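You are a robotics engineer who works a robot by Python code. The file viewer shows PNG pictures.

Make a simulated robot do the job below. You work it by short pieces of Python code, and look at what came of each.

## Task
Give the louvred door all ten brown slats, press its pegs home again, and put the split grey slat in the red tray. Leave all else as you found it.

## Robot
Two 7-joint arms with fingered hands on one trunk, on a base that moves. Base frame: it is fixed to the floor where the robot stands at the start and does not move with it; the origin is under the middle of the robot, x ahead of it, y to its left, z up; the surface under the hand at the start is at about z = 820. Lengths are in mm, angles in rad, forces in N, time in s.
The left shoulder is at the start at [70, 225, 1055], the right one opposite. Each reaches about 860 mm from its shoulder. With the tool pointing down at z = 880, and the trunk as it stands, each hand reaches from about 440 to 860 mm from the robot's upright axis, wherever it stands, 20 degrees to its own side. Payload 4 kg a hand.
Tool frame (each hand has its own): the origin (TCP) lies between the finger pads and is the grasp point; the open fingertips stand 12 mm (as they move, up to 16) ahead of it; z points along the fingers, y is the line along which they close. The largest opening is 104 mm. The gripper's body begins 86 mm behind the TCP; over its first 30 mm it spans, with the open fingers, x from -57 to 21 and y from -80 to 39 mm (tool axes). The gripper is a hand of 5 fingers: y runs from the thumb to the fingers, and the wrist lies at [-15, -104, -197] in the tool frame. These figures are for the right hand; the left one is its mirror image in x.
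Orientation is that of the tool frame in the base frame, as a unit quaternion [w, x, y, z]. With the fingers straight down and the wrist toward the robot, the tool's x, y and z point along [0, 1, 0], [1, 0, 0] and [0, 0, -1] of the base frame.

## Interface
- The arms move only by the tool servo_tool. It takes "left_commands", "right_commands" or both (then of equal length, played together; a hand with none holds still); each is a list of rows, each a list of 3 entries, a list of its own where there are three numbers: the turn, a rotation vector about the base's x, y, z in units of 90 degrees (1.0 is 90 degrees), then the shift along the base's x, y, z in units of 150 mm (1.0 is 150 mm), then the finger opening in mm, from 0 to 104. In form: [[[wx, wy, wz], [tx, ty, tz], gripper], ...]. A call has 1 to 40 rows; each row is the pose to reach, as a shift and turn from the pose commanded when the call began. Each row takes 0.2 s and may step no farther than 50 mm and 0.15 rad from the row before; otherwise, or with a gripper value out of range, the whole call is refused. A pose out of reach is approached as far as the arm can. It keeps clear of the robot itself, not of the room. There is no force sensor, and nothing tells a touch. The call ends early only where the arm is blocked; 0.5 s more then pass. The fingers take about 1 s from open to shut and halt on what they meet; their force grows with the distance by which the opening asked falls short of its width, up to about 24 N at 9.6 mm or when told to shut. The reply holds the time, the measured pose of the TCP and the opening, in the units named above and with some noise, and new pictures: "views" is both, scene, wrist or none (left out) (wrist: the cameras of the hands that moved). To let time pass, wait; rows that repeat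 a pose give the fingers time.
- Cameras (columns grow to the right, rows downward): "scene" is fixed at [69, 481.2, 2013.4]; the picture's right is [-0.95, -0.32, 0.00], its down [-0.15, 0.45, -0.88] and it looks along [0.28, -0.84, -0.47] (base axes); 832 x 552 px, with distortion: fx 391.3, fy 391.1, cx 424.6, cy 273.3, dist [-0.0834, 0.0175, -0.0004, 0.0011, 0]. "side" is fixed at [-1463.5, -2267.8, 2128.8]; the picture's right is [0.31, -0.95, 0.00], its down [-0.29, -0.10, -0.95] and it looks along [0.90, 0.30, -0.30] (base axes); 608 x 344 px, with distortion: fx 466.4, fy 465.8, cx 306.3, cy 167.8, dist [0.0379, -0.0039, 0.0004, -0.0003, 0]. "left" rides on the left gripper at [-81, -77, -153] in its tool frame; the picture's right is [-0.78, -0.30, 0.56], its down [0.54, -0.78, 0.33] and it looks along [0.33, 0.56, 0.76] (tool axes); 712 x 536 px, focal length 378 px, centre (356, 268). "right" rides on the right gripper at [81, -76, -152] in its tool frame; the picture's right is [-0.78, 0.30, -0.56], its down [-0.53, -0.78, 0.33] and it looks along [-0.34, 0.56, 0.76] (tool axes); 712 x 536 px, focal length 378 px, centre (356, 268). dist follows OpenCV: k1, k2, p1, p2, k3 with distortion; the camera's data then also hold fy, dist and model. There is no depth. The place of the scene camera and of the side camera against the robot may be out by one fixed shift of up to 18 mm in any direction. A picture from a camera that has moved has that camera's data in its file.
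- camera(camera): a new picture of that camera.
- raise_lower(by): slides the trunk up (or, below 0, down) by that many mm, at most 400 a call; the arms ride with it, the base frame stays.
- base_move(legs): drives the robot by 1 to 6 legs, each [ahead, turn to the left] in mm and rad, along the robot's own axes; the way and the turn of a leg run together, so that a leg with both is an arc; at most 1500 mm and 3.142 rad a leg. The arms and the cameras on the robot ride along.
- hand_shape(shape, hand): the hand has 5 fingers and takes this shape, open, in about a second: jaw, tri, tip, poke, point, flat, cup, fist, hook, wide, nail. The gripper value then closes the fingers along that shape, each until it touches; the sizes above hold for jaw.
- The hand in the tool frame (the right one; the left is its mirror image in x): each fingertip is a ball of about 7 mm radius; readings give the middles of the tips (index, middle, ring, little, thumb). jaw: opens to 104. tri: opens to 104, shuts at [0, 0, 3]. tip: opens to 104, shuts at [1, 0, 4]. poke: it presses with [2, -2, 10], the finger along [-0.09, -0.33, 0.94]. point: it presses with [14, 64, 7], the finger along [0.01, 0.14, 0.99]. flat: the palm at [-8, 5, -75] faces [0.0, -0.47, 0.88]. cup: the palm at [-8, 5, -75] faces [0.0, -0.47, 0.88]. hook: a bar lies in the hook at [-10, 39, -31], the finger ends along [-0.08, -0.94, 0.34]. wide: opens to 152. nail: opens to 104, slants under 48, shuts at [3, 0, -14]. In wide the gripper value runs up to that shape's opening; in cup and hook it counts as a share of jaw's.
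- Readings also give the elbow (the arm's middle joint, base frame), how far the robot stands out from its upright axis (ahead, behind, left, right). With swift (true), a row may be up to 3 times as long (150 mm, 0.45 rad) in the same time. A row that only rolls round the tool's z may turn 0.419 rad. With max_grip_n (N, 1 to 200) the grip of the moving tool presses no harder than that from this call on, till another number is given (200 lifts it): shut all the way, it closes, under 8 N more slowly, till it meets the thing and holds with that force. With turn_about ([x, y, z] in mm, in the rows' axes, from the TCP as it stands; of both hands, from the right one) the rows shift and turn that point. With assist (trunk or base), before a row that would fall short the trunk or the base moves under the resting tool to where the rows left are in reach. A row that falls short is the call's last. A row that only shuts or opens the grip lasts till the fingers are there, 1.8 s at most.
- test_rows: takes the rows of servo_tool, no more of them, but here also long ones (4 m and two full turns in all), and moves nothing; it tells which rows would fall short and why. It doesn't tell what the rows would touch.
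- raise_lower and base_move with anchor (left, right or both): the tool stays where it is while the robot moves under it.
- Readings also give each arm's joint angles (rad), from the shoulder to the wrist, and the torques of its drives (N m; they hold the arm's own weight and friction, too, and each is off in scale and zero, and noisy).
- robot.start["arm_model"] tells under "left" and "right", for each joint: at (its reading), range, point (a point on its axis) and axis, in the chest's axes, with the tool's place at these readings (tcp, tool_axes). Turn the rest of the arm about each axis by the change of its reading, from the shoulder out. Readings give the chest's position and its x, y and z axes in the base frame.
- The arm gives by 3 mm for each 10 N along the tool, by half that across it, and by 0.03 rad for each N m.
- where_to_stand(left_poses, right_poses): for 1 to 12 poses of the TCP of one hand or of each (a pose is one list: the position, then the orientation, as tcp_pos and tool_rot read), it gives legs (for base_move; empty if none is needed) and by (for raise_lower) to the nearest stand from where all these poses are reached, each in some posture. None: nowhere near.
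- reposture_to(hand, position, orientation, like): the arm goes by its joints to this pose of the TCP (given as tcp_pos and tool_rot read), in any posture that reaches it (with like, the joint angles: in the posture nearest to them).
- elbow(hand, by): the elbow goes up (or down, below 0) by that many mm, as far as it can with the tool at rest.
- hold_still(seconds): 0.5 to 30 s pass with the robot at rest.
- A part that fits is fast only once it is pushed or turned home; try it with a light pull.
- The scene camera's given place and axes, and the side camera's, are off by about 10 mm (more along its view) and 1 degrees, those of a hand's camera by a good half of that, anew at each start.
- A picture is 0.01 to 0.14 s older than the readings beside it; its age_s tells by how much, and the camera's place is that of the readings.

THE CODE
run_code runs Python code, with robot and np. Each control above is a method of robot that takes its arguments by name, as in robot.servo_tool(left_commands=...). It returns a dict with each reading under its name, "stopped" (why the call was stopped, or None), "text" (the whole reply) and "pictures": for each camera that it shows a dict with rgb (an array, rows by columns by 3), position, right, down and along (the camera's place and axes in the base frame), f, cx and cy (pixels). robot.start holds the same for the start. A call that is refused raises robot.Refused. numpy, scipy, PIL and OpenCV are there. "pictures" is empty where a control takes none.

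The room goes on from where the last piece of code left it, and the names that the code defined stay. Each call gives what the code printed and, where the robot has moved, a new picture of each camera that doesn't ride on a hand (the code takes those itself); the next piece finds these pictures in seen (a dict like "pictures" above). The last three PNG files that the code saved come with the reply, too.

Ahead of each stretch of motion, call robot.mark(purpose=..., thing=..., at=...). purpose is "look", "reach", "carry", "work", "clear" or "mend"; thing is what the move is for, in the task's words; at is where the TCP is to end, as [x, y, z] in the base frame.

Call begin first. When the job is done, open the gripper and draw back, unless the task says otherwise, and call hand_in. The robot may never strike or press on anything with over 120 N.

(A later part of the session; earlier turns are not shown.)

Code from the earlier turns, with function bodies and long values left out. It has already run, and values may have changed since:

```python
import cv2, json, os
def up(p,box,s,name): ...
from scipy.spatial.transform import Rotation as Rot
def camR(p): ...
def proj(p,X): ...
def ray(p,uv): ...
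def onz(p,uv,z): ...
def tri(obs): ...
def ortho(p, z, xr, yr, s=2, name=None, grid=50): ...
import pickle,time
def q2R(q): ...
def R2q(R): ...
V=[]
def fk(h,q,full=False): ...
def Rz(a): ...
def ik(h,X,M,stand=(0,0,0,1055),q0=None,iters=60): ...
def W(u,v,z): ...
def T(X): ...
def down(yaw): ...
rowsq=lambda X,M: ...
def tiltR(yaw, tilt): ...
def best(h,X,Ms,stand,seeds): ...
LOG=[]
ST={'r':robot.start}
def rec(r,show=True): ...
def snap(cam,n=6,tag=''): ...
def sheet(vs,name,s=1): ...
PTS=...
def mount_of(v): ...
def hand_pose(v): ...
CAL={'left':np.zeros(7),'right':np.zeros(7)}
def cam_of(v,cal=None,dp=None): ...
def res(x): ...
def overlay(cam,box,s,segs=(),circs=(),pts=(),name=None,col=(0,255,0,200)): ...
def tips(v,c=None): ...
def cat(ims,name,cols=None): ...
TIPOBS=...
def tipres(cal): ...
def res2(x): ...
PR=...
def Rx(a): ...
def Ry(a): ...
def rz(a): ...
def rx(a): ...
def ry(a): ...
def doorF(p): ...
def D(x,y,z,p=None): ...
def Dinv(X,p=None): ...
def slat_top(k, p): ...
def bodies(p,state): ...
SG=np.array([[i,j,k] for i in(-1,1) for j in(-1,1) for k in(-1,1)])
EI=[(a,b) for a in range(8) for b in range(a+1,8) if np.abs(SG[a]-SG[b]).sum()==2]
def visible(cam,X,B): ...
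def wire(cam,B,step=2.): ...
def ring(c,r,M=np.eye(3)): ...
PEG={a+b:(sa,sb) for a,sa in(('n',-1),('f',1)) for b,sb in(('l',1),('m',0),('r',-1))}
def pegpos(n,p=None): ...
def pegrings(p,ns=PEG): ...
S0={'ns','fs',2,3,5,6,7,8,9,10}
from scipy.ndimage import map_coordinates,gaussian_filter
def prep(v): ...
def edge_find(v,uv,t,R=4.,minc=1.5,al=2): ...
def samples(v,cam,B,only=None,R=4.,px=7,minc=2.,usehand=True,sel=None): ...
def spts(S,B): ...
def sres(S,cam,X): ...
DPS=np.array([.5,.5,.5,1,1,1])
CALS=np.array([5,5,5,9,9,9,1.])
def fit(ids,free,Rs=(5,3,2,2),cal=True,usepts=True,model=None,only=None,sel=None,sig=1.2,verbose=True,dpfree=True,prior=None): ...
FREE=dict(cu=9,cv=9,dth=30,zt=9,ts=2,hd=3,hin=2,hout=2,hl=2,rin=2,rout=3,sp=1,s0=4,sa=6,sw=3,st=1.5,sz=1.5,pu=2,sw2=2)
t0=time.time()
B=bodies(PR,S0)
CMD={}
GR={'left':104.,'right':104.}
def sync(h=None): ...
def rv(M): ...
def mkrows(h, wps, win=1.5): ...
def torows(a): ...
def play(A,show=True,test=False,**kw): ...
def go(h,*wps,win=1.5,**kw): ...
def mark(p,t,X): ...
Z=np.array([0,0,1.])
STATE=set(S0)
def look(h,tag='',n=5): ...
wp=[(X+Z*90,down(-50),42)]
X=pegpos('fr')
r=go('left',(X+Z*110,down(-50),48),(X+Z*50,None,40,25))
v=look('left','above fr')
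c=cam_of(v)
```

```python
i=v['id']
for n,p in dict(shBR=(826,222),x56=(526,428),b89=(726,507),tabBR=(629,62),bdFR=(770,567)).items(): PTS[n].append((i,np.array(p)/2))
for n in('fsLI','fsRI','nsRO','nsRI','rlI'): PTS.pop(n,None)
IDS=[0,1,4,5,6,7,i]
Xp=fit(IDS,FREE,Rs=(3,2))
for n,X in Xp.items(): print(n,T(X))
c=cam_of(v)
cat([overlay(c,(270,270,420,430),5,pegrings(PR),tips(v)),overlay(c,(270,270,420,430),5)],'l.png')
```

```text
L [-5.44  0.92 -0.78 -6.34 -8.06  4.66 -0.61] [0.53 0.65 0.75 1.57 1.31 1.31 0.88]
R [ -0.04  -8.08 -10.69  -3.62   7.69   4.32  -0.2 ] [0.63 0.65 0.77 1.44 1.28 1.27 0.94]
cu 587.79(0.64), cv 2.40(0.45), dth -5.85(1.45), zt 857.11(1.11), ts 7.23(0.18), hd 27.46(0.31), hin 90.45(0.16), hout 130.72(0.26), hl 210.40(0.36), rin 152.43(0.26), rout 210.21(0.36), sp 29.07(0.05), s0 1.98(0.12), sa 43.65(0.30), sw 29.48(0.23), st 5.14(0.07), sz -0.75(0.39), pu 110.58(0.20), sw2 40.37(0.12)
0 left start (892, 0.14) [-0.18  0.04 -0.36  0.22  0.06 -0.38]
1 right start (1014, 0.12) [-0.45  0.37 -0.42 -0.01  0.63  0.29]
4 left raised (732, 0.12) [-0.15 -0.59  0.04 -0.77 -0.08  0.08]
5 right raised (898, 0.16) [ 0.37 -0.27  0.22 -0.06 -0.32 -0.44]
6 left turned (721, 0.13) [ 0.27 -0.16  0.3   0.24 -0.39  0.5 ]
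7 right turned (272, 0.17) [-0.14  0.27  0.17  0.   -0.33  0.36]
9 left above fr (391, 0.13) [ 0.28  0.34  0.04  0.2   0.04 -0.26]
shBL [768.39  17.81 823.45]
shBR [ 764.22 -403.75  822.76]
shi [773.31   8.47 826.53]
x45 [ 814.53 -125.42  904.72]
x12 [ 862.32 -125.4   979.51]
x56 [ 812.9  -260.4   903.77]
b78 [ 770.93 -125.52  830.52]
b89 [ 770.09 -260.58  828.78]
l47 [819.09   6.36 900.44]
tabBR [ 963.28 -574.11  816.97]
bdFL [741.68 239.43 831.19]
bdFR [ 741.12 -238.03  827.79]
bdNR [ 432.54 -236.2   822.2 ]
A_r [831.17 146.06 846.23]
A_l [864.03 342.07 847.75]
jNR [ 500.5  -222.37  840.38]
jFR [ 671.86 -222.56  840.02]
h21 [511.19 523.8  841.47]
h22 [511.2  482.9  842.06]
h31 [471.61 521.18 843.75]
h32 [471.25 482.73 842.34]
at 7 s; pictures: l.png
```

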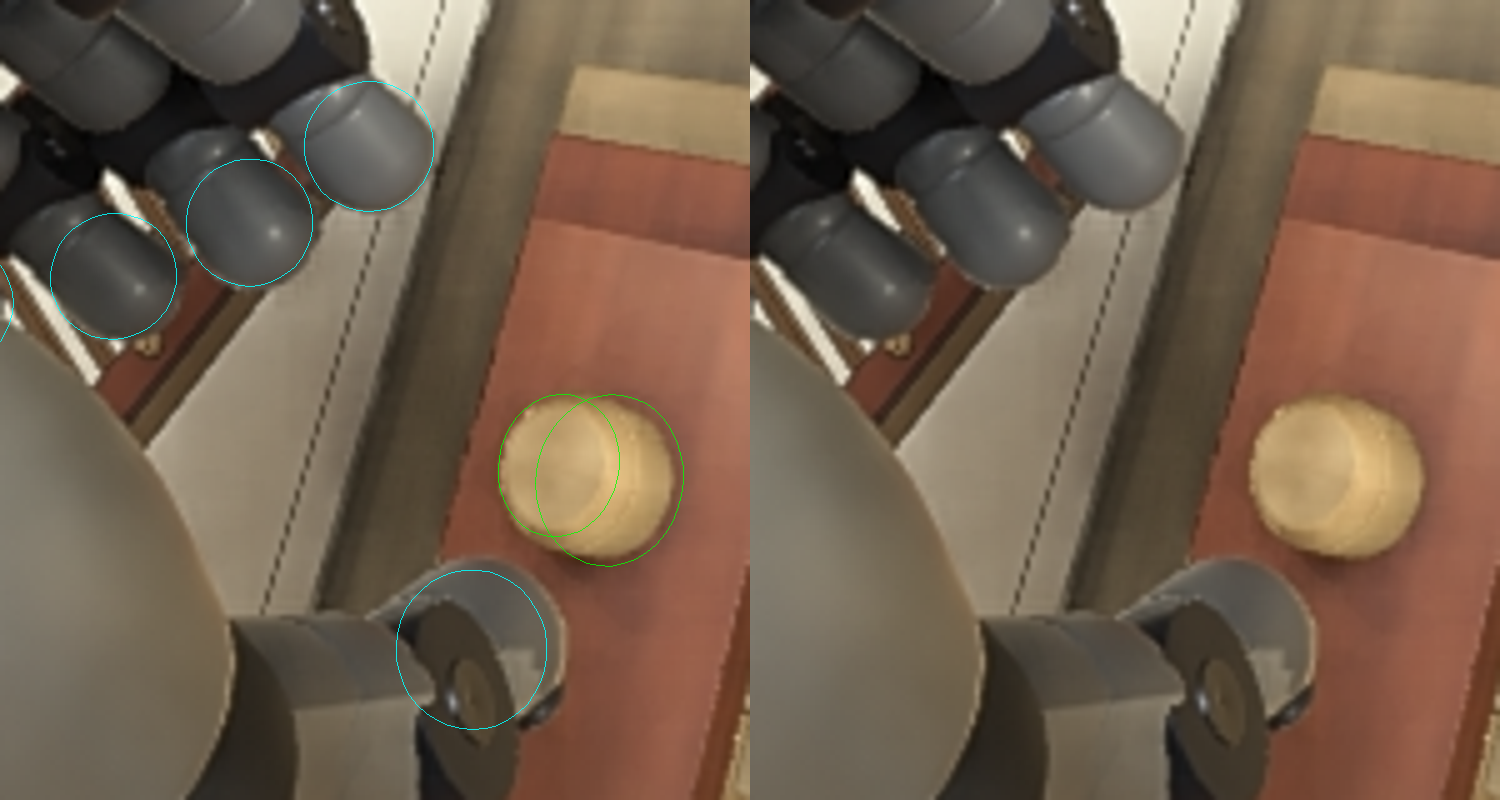

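```python
PROF=[(0,8.0),(4,9.7),(8,9.7),(13,7.3)]
def pegrings(p=None,ns=PEG): return [ring(pegpos(n,p)+[0,0,z],r) for n in ns for z,r in PROF]
def around(c,X,hw,s,**kw):
    u,w=proj(c,X).round().astype(int);return overlay(c,(u-hw,w-hw,u+hw,w+hw),s,**kw)
ims=[]
for i,n in((9,'fr'),(0,'fm'),(0,'fl'),(1,'nm'),(1,'fr'),(7,'fr'),(6,'nr'),(7,'nr')):
    c=cam_of(V[i]);ims+=[around(c,pegpos(n)+6*Z,24,7.5,segs=pegrings(None,[n])),around(c,pegpos(n)+6*Z,24,7.5)]
cat(ims,'l.png',4)
```

```text
at 7 s; pictures: l.png
```

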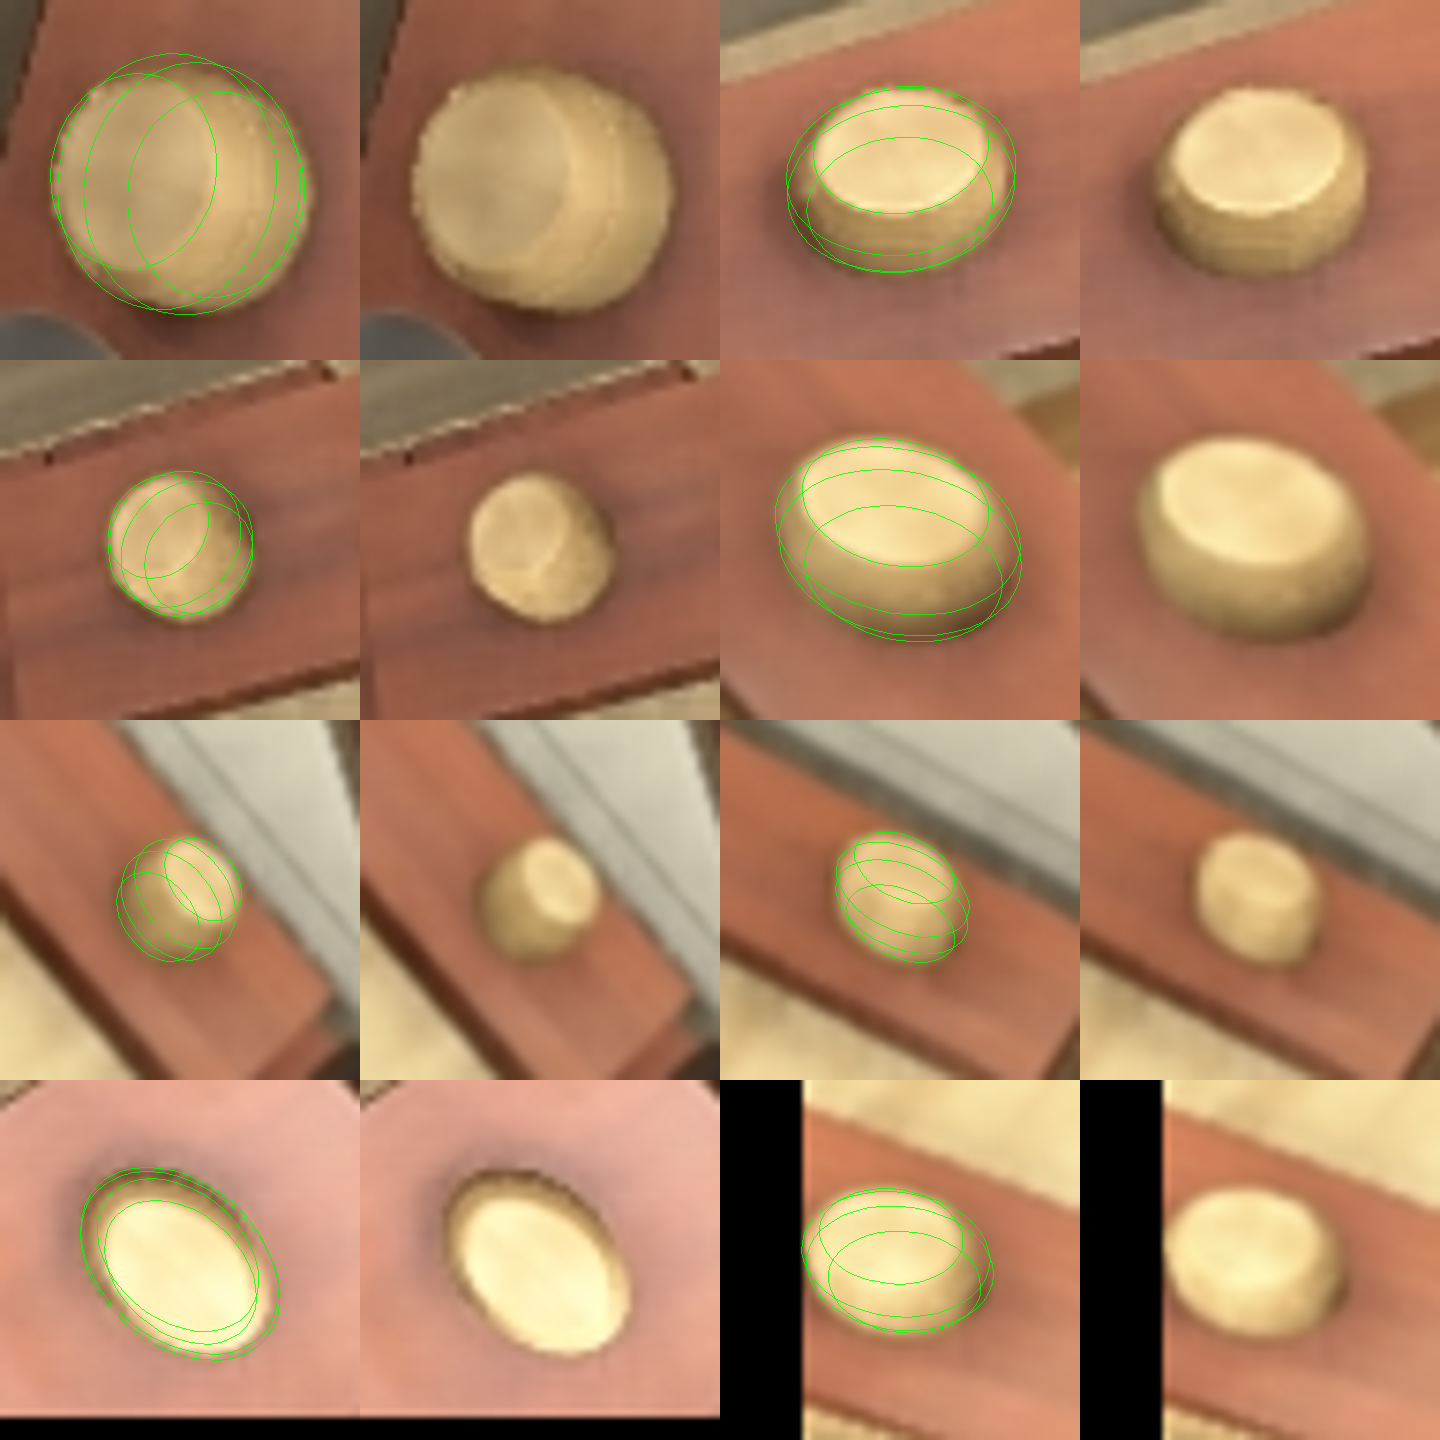

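```python
PROF=[(0,8.6),(4,9.),(9,9.),(13,7.2)]
ACT={}
def setact(h,v=None):
    if v is None: r=ST['r'];X=np.array(r[h+'_tcp_pos']);M=q2R(r[h+'_tool_rot']).as_matrix()
    else: c=cam_of(v);X,M=c['X'],c['M']
    ACT[h]=(X-CMD[h][0],M@CMD[h][1].T)
def aim(h,X,M):
    b,Rb=ACT[h];return np.array(X)-b,Rb.T@M
setact('left',v);print(T(ACT['left'][0]),rv(ACT['left'][1])*1000)
PEGT=np.array([2.4,1.4,11.8])   # underside of the head in the left tool frame
M=down(-50);Xg=pegpos('fr')-M@PEGT
Xc,Mc=aim('left',Xg,M)
r=go('left',(Xc+Z*20,Mc,36,20),(Xc,None,34,10))
print('want',T(Xg));print(r['left_fingertips'],r['left_joint torques'])
v=look('left','at fr');fit([v['id']],{},Rs=(3,2),cal=False,usepts=False);c=cam_of(v);print(T(c['X']),'peg in tool',c['M'].T@(pegpos('fr')-c['X']))
cat([overlay(c,(270,270,420,430),5,pegrings(PR),tips(v)),overlay(c,(270,270,420,430),5)],'l.png')
```

```text
[-1.36 -3.07  0.7 ] [ 4.3  -2.08  1.46]
t 8.1 left n=5 at [ 695.77 -178.79  879.  ] err [-0.15 -1.65  3.56] rot [ 0.55 -9.82  0.73] gap 35.9 q [ 1.08  0.08 -0.99  0.96  0.83 -1.02  0.06]
want [ 694.57 -180.21  876.13]
[[-6.5, 24.2, 4.0], [10.6, 25.3, 4.3], [27.2, 25.5, -0.9], [41.4, 27.0, -12.3], [0.3, -26.0, 3.0]] [13.65, -2.79, 3.98, 2.41, -0.02, 0.24, -0.07]

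10 left at fr (410, 0.14) [0.04 0.16 0.1  0.08 0.12 0.57]
[ 695.47 -178.92  879.5 ] peg in tool [ 0.83  1.67 15.19]
at 8 s; pictures: scene, side, l.png
```

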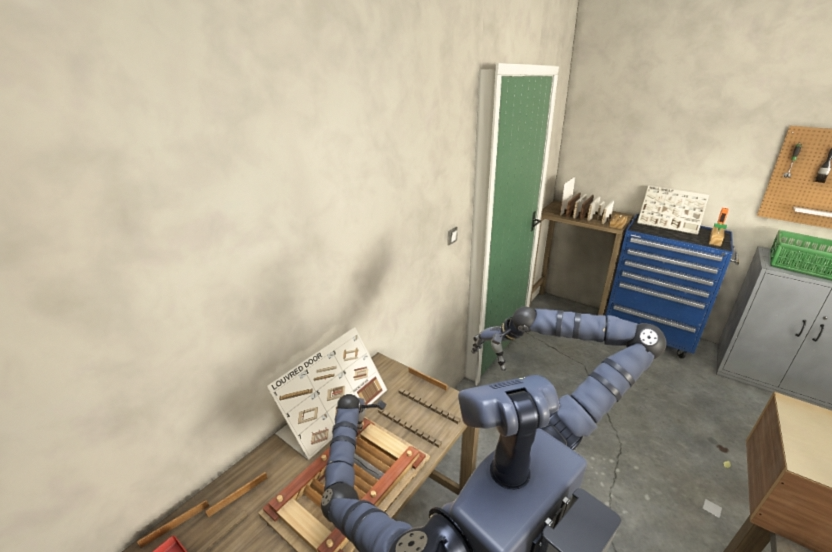

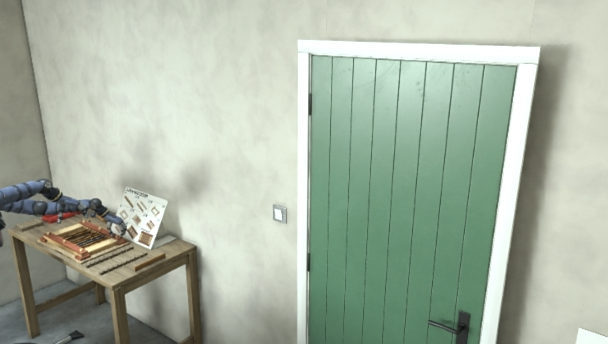

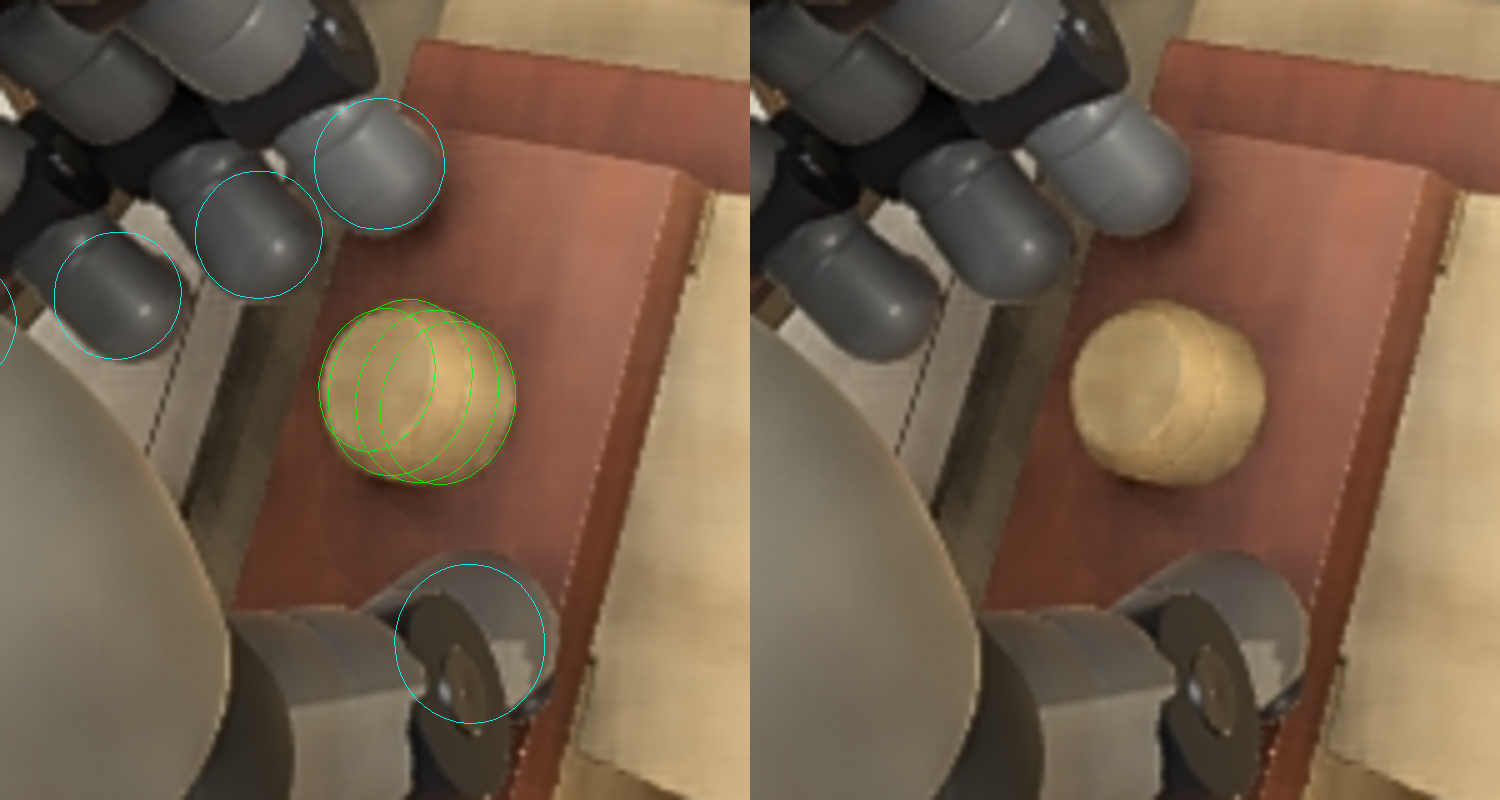

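```python
def wrench(h,ra,rb,full=False):
    q=np.array(rb[h+'_joint angles']);x,m,pts,axs=fk(h,q,True);C=np.array(rb['chest axes']).T
    J=np.cross(axs,(x-pts)/1000);dt=np.array(rb[h+'_joint torques'])-np.array(ra[h+'_joint torques'])
    w=1/np.array([.3,.3,.15,.15,.06,.06,.03]);F=np.linalg.lstsq(J*w[:,None],-dt*w,rcond=None)[0]
    return T(C@F),dt,dt+J@F
print(LOG[-2]['left_joint torques'],LOG[-1]['left_joint torques']);print(wrench('left',LOG[-2],LOG[-1]))
print(LOG[-1]['text'])
a=up(V[10],(300,350,410,460),6,'l.png');b=up(V[9],(300,350,410,460),6,'l.png');c_=up(V[6],(330,410,440,520),6,'l.png');d=up(V[7],(270,380,380,490),6,'l.png');cat([a,b,c_,d],'l.png',2)
w=look('right','at fr');sheet([w,V[10]],'r.png')
```

```text
[15.41, -1.31, 4.92, 4.15, -0.29, 0.46, -0.01] [13.65, -2.79, 3.98, 2.41, -0.02, 0.24, -0.07]
(array([-0.4 ,  1.78,  4.84]), array([-1.76, -1.48, -0.94, -1.74,  0.27, -0.22, -0.06]), array([ 0.98, -1.09,  0.27, -0.85,  0.16, -0.03, -0.07]))
time: 8.1
left_tcp_pos: [613.1, -374.4, 879.0]
left_tool_rot: [0.004, 0.98, 0.199, 0.003]
left_finger_gap: 35.9
left_shape: jaw
left_fingertips: [[-6.5, 24.2, 4.0], [10.6, 25.3, 4.3], [27.2, 25.5, -0.9], [41.4, 27.0, -12.3], [0.3, -26.0, 3.0]]
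left_joint angles: [1.077, 0.08, -0.988, 0.965, 0.827, -1.023, 0.056]
left_joint torques: [13.65, -2.79, 3.98, 2.41, -0.02, 0.24, -0.07]
left_elbow: [465.8, 12.7, 1058.2]
right_tcp_pos: [191.9, -502.5, 1180.4]
right_tool_rot: [0.0, 0.865, 0.501, 0.0]
right_finger_gap: 103.5
right_shape: jaw
right_fingertips: [[5.9, 59.1, 3.4], [-11.1, 58.6, 3.8], [-28.4, 59.1, -0.2], [-43.4, 57.1, -19.5], [-0.3, -57.9, 2.1]]
right_joint angles: [0.463, 2.222, -0.134, 2.264, 1.925, -0.927, 0.59]
right_joint torques: [2.78, 8.68, 5.35, -4.43, -0.18, 0.72, 0.18]
right_elbow: [-213.9, -430.6, 1388.2]
left joints allow a turn about the tool's z of: [0.698, -1.396]
trunk travel left (down, up): [-699.0, 241.0]
robot x, y, heading: [31.6, -6.8, -0.519]
stands out: [756.0, 270.0, 316.0, 569.0]
chest position: [29.2, -7.4, 1203.9]
chest axes: [[0.8675, -0.4975, 0.0007], [0.4975, 0.8675, 0.0], [-0.0006, 0.0003, 1.0]]
at 8 s; pictures: l.png, r.png
```

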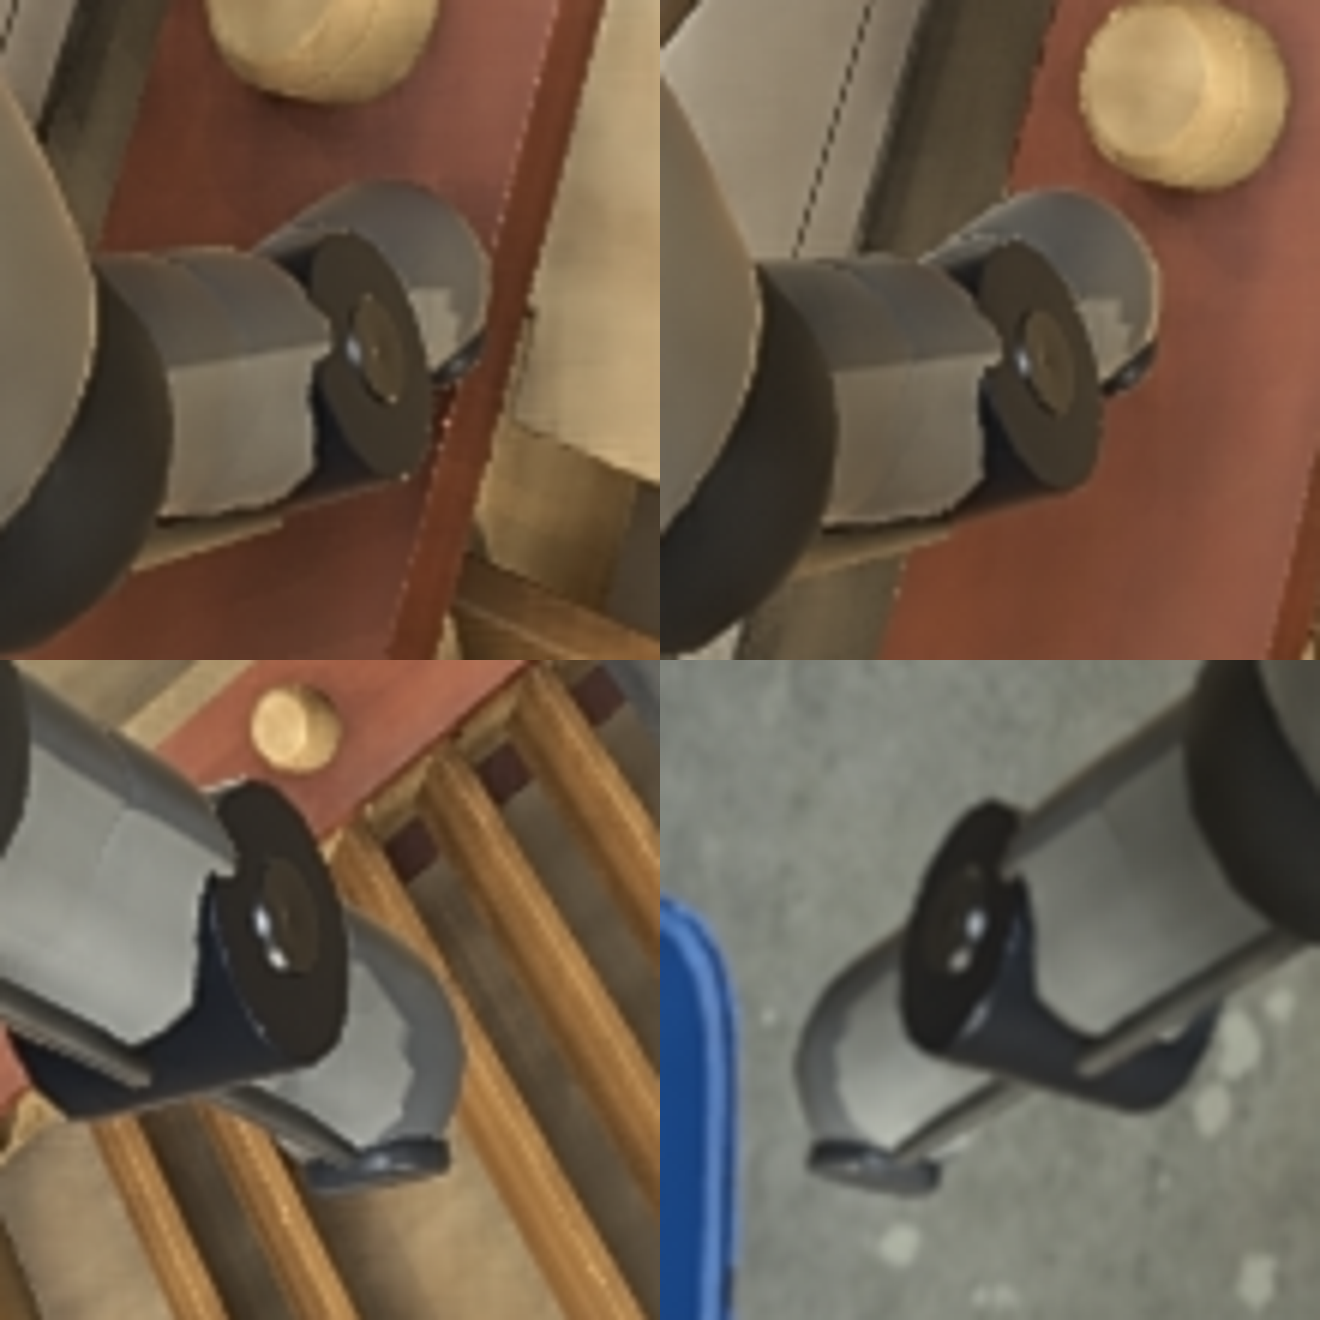

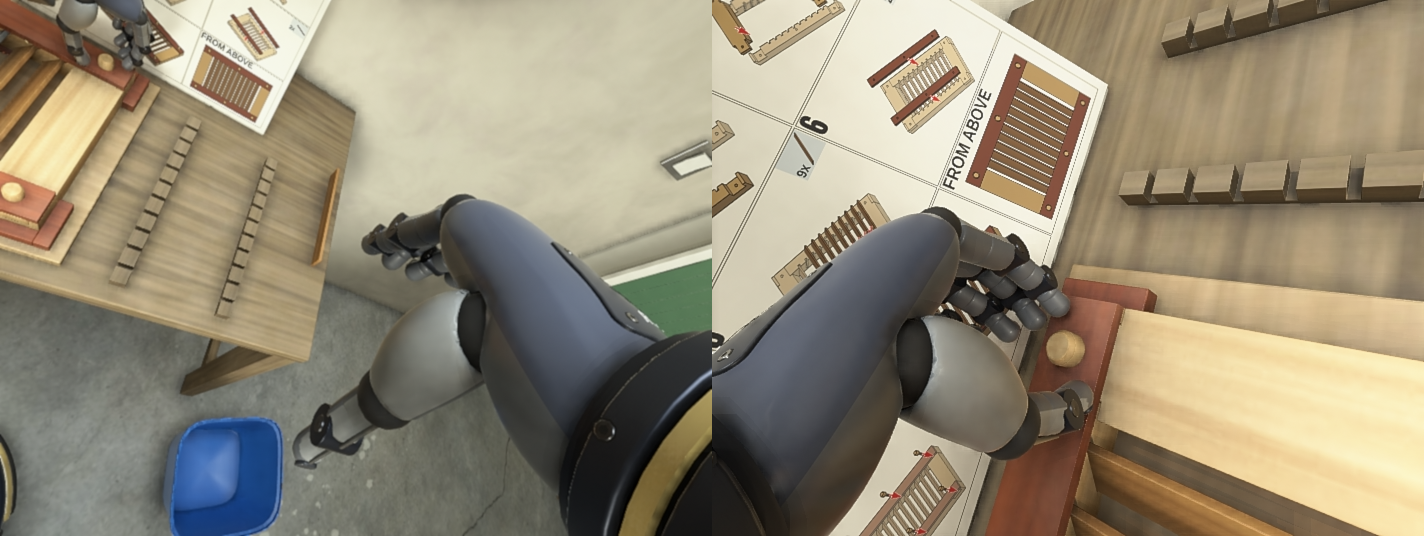

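```python
w=look('right','at fr',16)
fit([w['id']],{},Rs=(4,3,2),cal=False,usepts=False);c=cam_of(w)
cat([overlay(c,(45,0,165,100),6.5,pegrings(PR)+wire(c,bodies(PR,STATE)),tips(V[10])),overlay(c,(45,0,165,100),6.5)],'l.png')
```

```text
12 right at fr (270, 0.16) [-0.27 -0.12 -0.12 -0.32  0.34  0.15]
at 8 s; pictures: l.png
```

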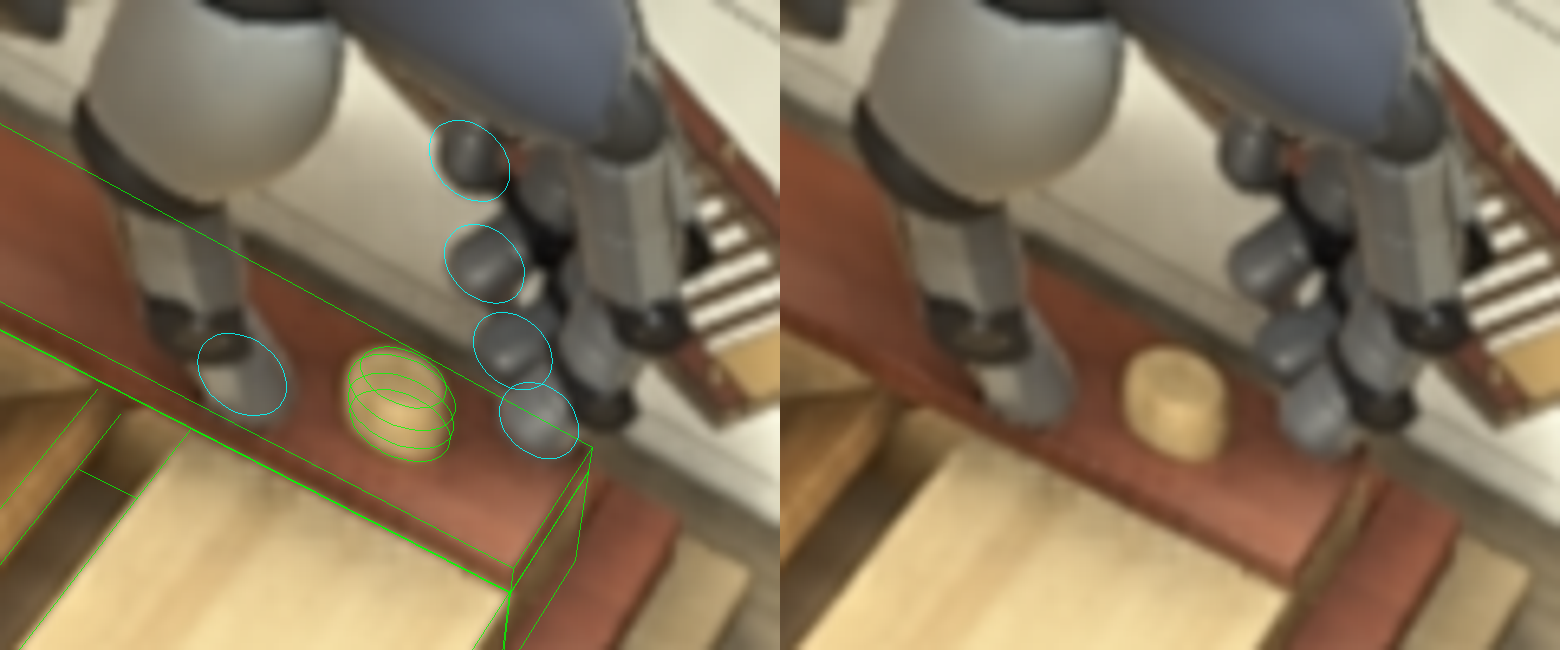

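```python
def pegM(yaw,t=6): return down(yaw)@rx(np.radians(t))
PEGT=np.array([2.4,2.4,13.4])
M=pegM(-50);Xg=pegpos('fr')-M@PEGT
Xc,Mc=aim('left',Xg,M)
r=go('left',(Xc,Mc,30,6))
print('want',T(Xg));print(r['left_fingertips'],r['left_joint torques'])
def loc(v,Rs=(3,2),**kw):
    fit([v['id']],{},Rs=Rs,cal=False,usepts=False,**kw);return cam_of(v)
v=look('left','at fr tilt');c=loc(v);print(T(c['X']),'peg in tool',c['M'].T@(pegpos('fr')-c['X']))
cat([overlay(c,(270,270,420,430),5,pegrings(PR),tips(v)),overlay(c,(270,270,420,430),5)],'l.png')
```

```text
t 9.2 left n=3 at [ 695.32 -179.35  880.3 ] err [-0.87 -1.89  3.09] rot [-1.48 -7.34  1.07] gap 29.2 q [ 1.14  0.01 -0.99  0.82  0.87 -1.1   0.01]
want [ 694.83 -180.53  877.91]
[[-5.8, 19.0, 3.4], [10.5, 21.4, 4.2], [26.9, 23.1, -0.2], [42.1, 25.1, -12.3], [-0.3, -24.7, 2.7]] [13.43, -2.49, 3.14, 1.78, -0.14, 0.09, -0.06]

13 left at fr tilt (430, 0.17) [-0.64  0.59 -0.05 -0.28  0.3   0.64]
[ 695.3  -179.27  880.78] peg in tool [ 1.25  3.22 16.21]
at 9 s; pictures: scene, side, l.png
```

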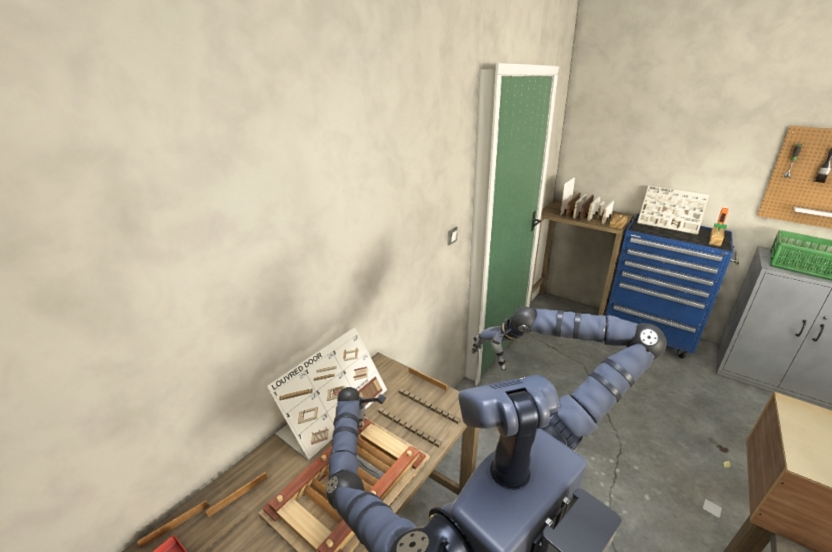

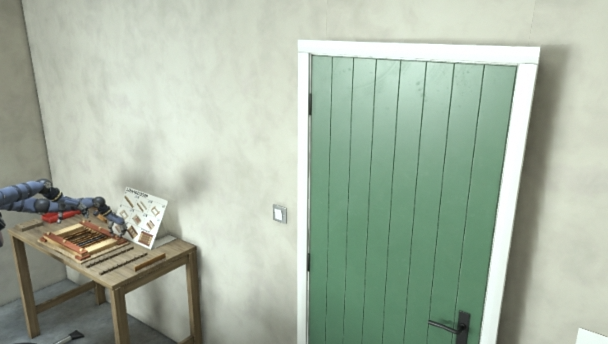

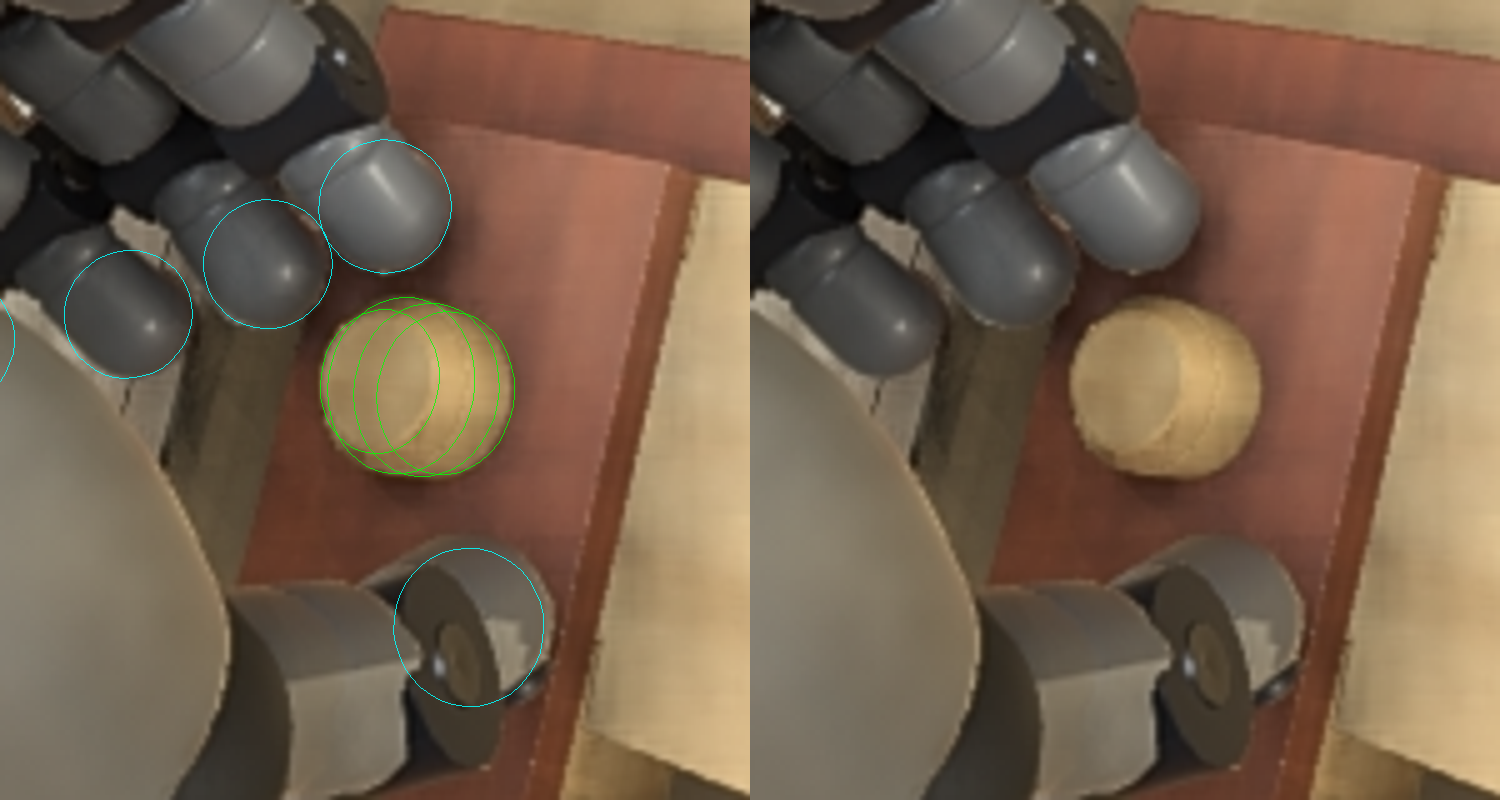

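```python
w=look('right','at fr tilt',16);cw=loc(w,(4,3,2))
print(wrench('left',LOG[-3],LOG[-1]))
cat([overlay(cw,(45,0,165,100),6.5,[],tips(v)),overlay(cw,(45,0,165,100),6.5)],'l.png')
up(v,(220,200,440,460),4.5,'r.png')
c10=cam_of(V[10]);c12=cam_of(V[12])
for n,a,b in(('DIP',(338,279),(137.8,62.8)),('thumb IP',(300+378/6,350+347/6),(45+205/6.5,335/6.5)),('index tip',(270+378/5,270+170/5),(45+537/6.5,417/6.5))):
    X,e=tri([(c10,a),(c12,b)]);print(n,c10['M'].T@(X-c10['X']),e)
```

```text
14 right at fr tilt (264, 0.17) [-0.33 -0.19 -0.08 -0.44  0.3   0.06]
(array([-0.25,  1.14,  6.57]), array([-1.98, -1.18, -1.78, -2.37,  0.15, -0.37, -0.05]), array([ 1.93, -1.25, -0.31, -0.98,  0.13, -0.02, -0.03]))
DIP [-11.04  33.81  -5.05] [array([-0.4, -0.2]), array([-0.1,  0.2])]
thumb IP [ -8.2  -34.79 -15.64] [array([-0.4, -0.7]), array([-0.3,  0.1])]
index tip [-6.04 23.75  3.77] [array([-0.4, -0.2]), array([-0.1,  0.1])]
at 9 s; pictures: l.png, r.png
```

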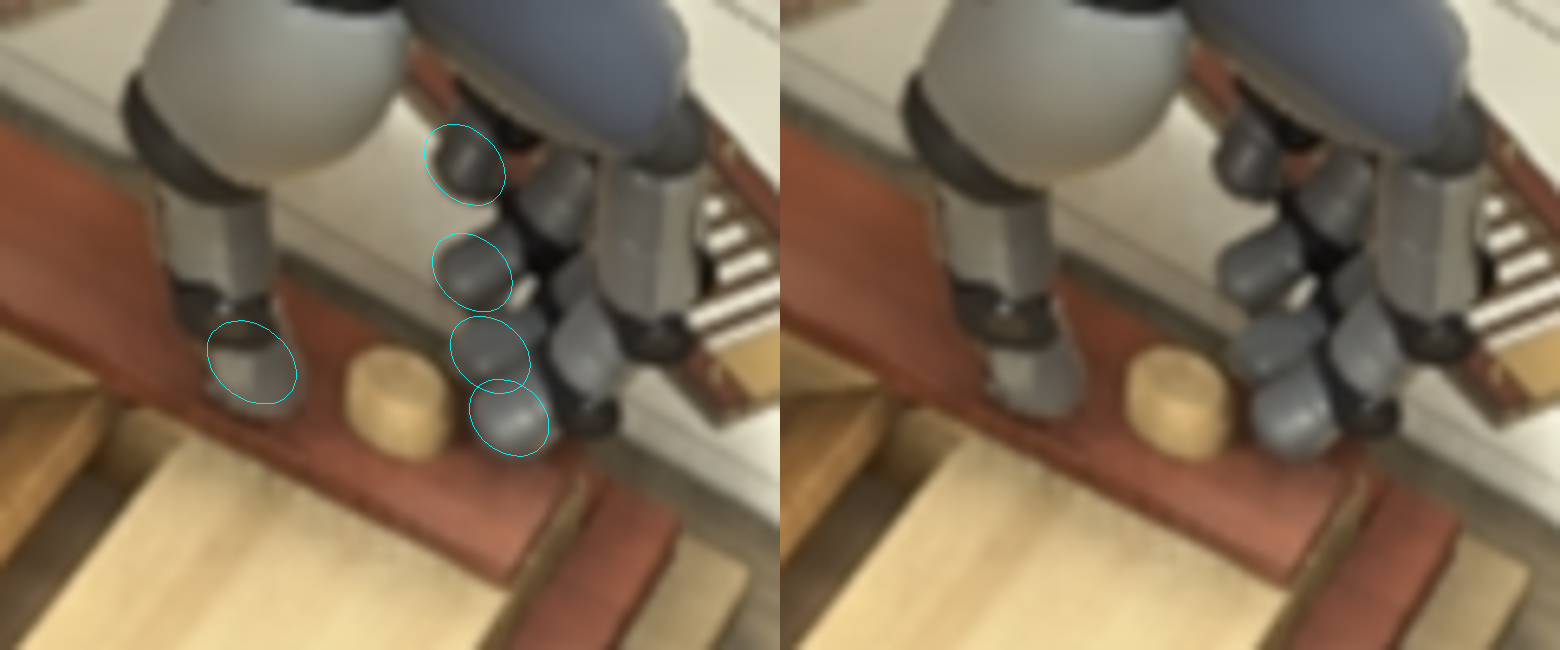

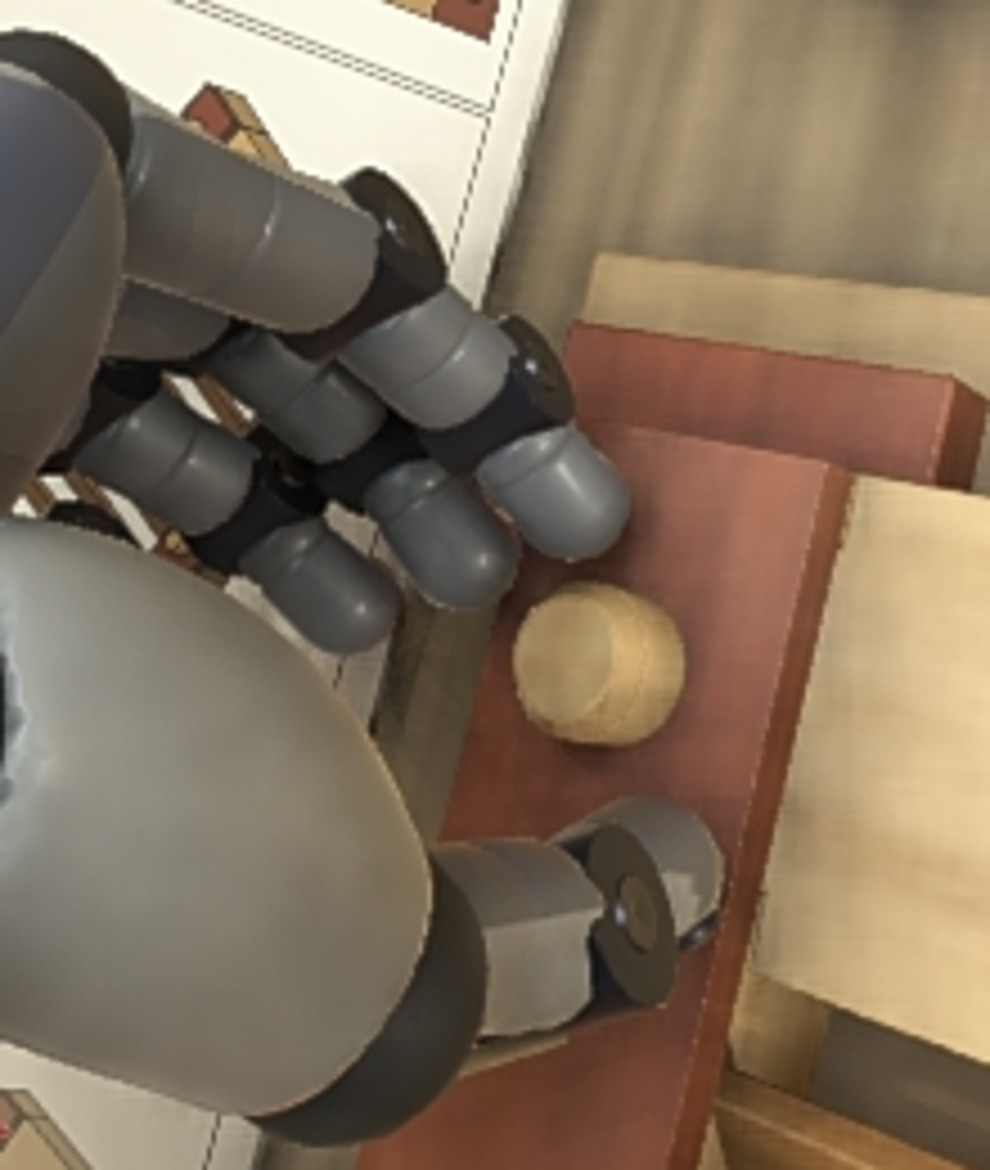

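```python
PEGT=np.array([2.4,1.4,15.2])
M=down(-50);Xg=pegpos('fr')-M@PEGT
Xc,Mc=aim('left',Xg,M)
A=mkrows('left',[(Xc,Mc,26,6)]);A=np.vstack([A,np.r_[A[-1,:6],0]])
r=play({'left':A})
print('want',T(Xg));print(r['left_fingertips'],r['left_joint torques'])
v=look('left','grip fr');c=loc(v);print(T(c['X']),'peg in tool',c['M'].T@(pegpos('fr')-c['X']))
w=look('right','grip fr',12);cw=loc(w,(4,3,2))
cat([overlay(c,(280,280,410,410),5.5,pegrings(PR),tips(v)),overlay(c,(280,280,410,410),5.5),overlay(cw,(50,10,160,100),6.5,[],tips(v)),overlay(cw,(50,10,160,100),6.5)],'l.png',2)
```

```text
t 10.8 left n=4 at [ 695.68 -178.82  879.9 ] err [-0.24 -1.68  1.06] rot [ 2.96 -1.68  0.71] gap 9.7 q [ 1.08  0.08 -0.98  0.96  0.83 -1.03  0.05]
want [ 694.57 -180.21  879.53]
[[-5.7, 15.4, 4.8], [10.4, 11.9, 4.1], [26.3, 13.0, -0.4], [42.7, 14.9, -11.7], [0.1, -13.2, 4.1]] [14.46, -1.55, 4.29, 3.69, -0.22, 0.14, -0.02]

15 left grip fr (411, 0.14) [-0.15  0.15  0.41 -0.16  0.34  0.38]
[ 695.2  -178.53  880.54] peg in tool [ 0.88  2.26 16.2 ]

16 right grip fr (261, 0.17) [-0.14 -0.21 -0.04 -0.39  0.09 -0.11]
at 11 s; pictures: scene, side, l.png
```

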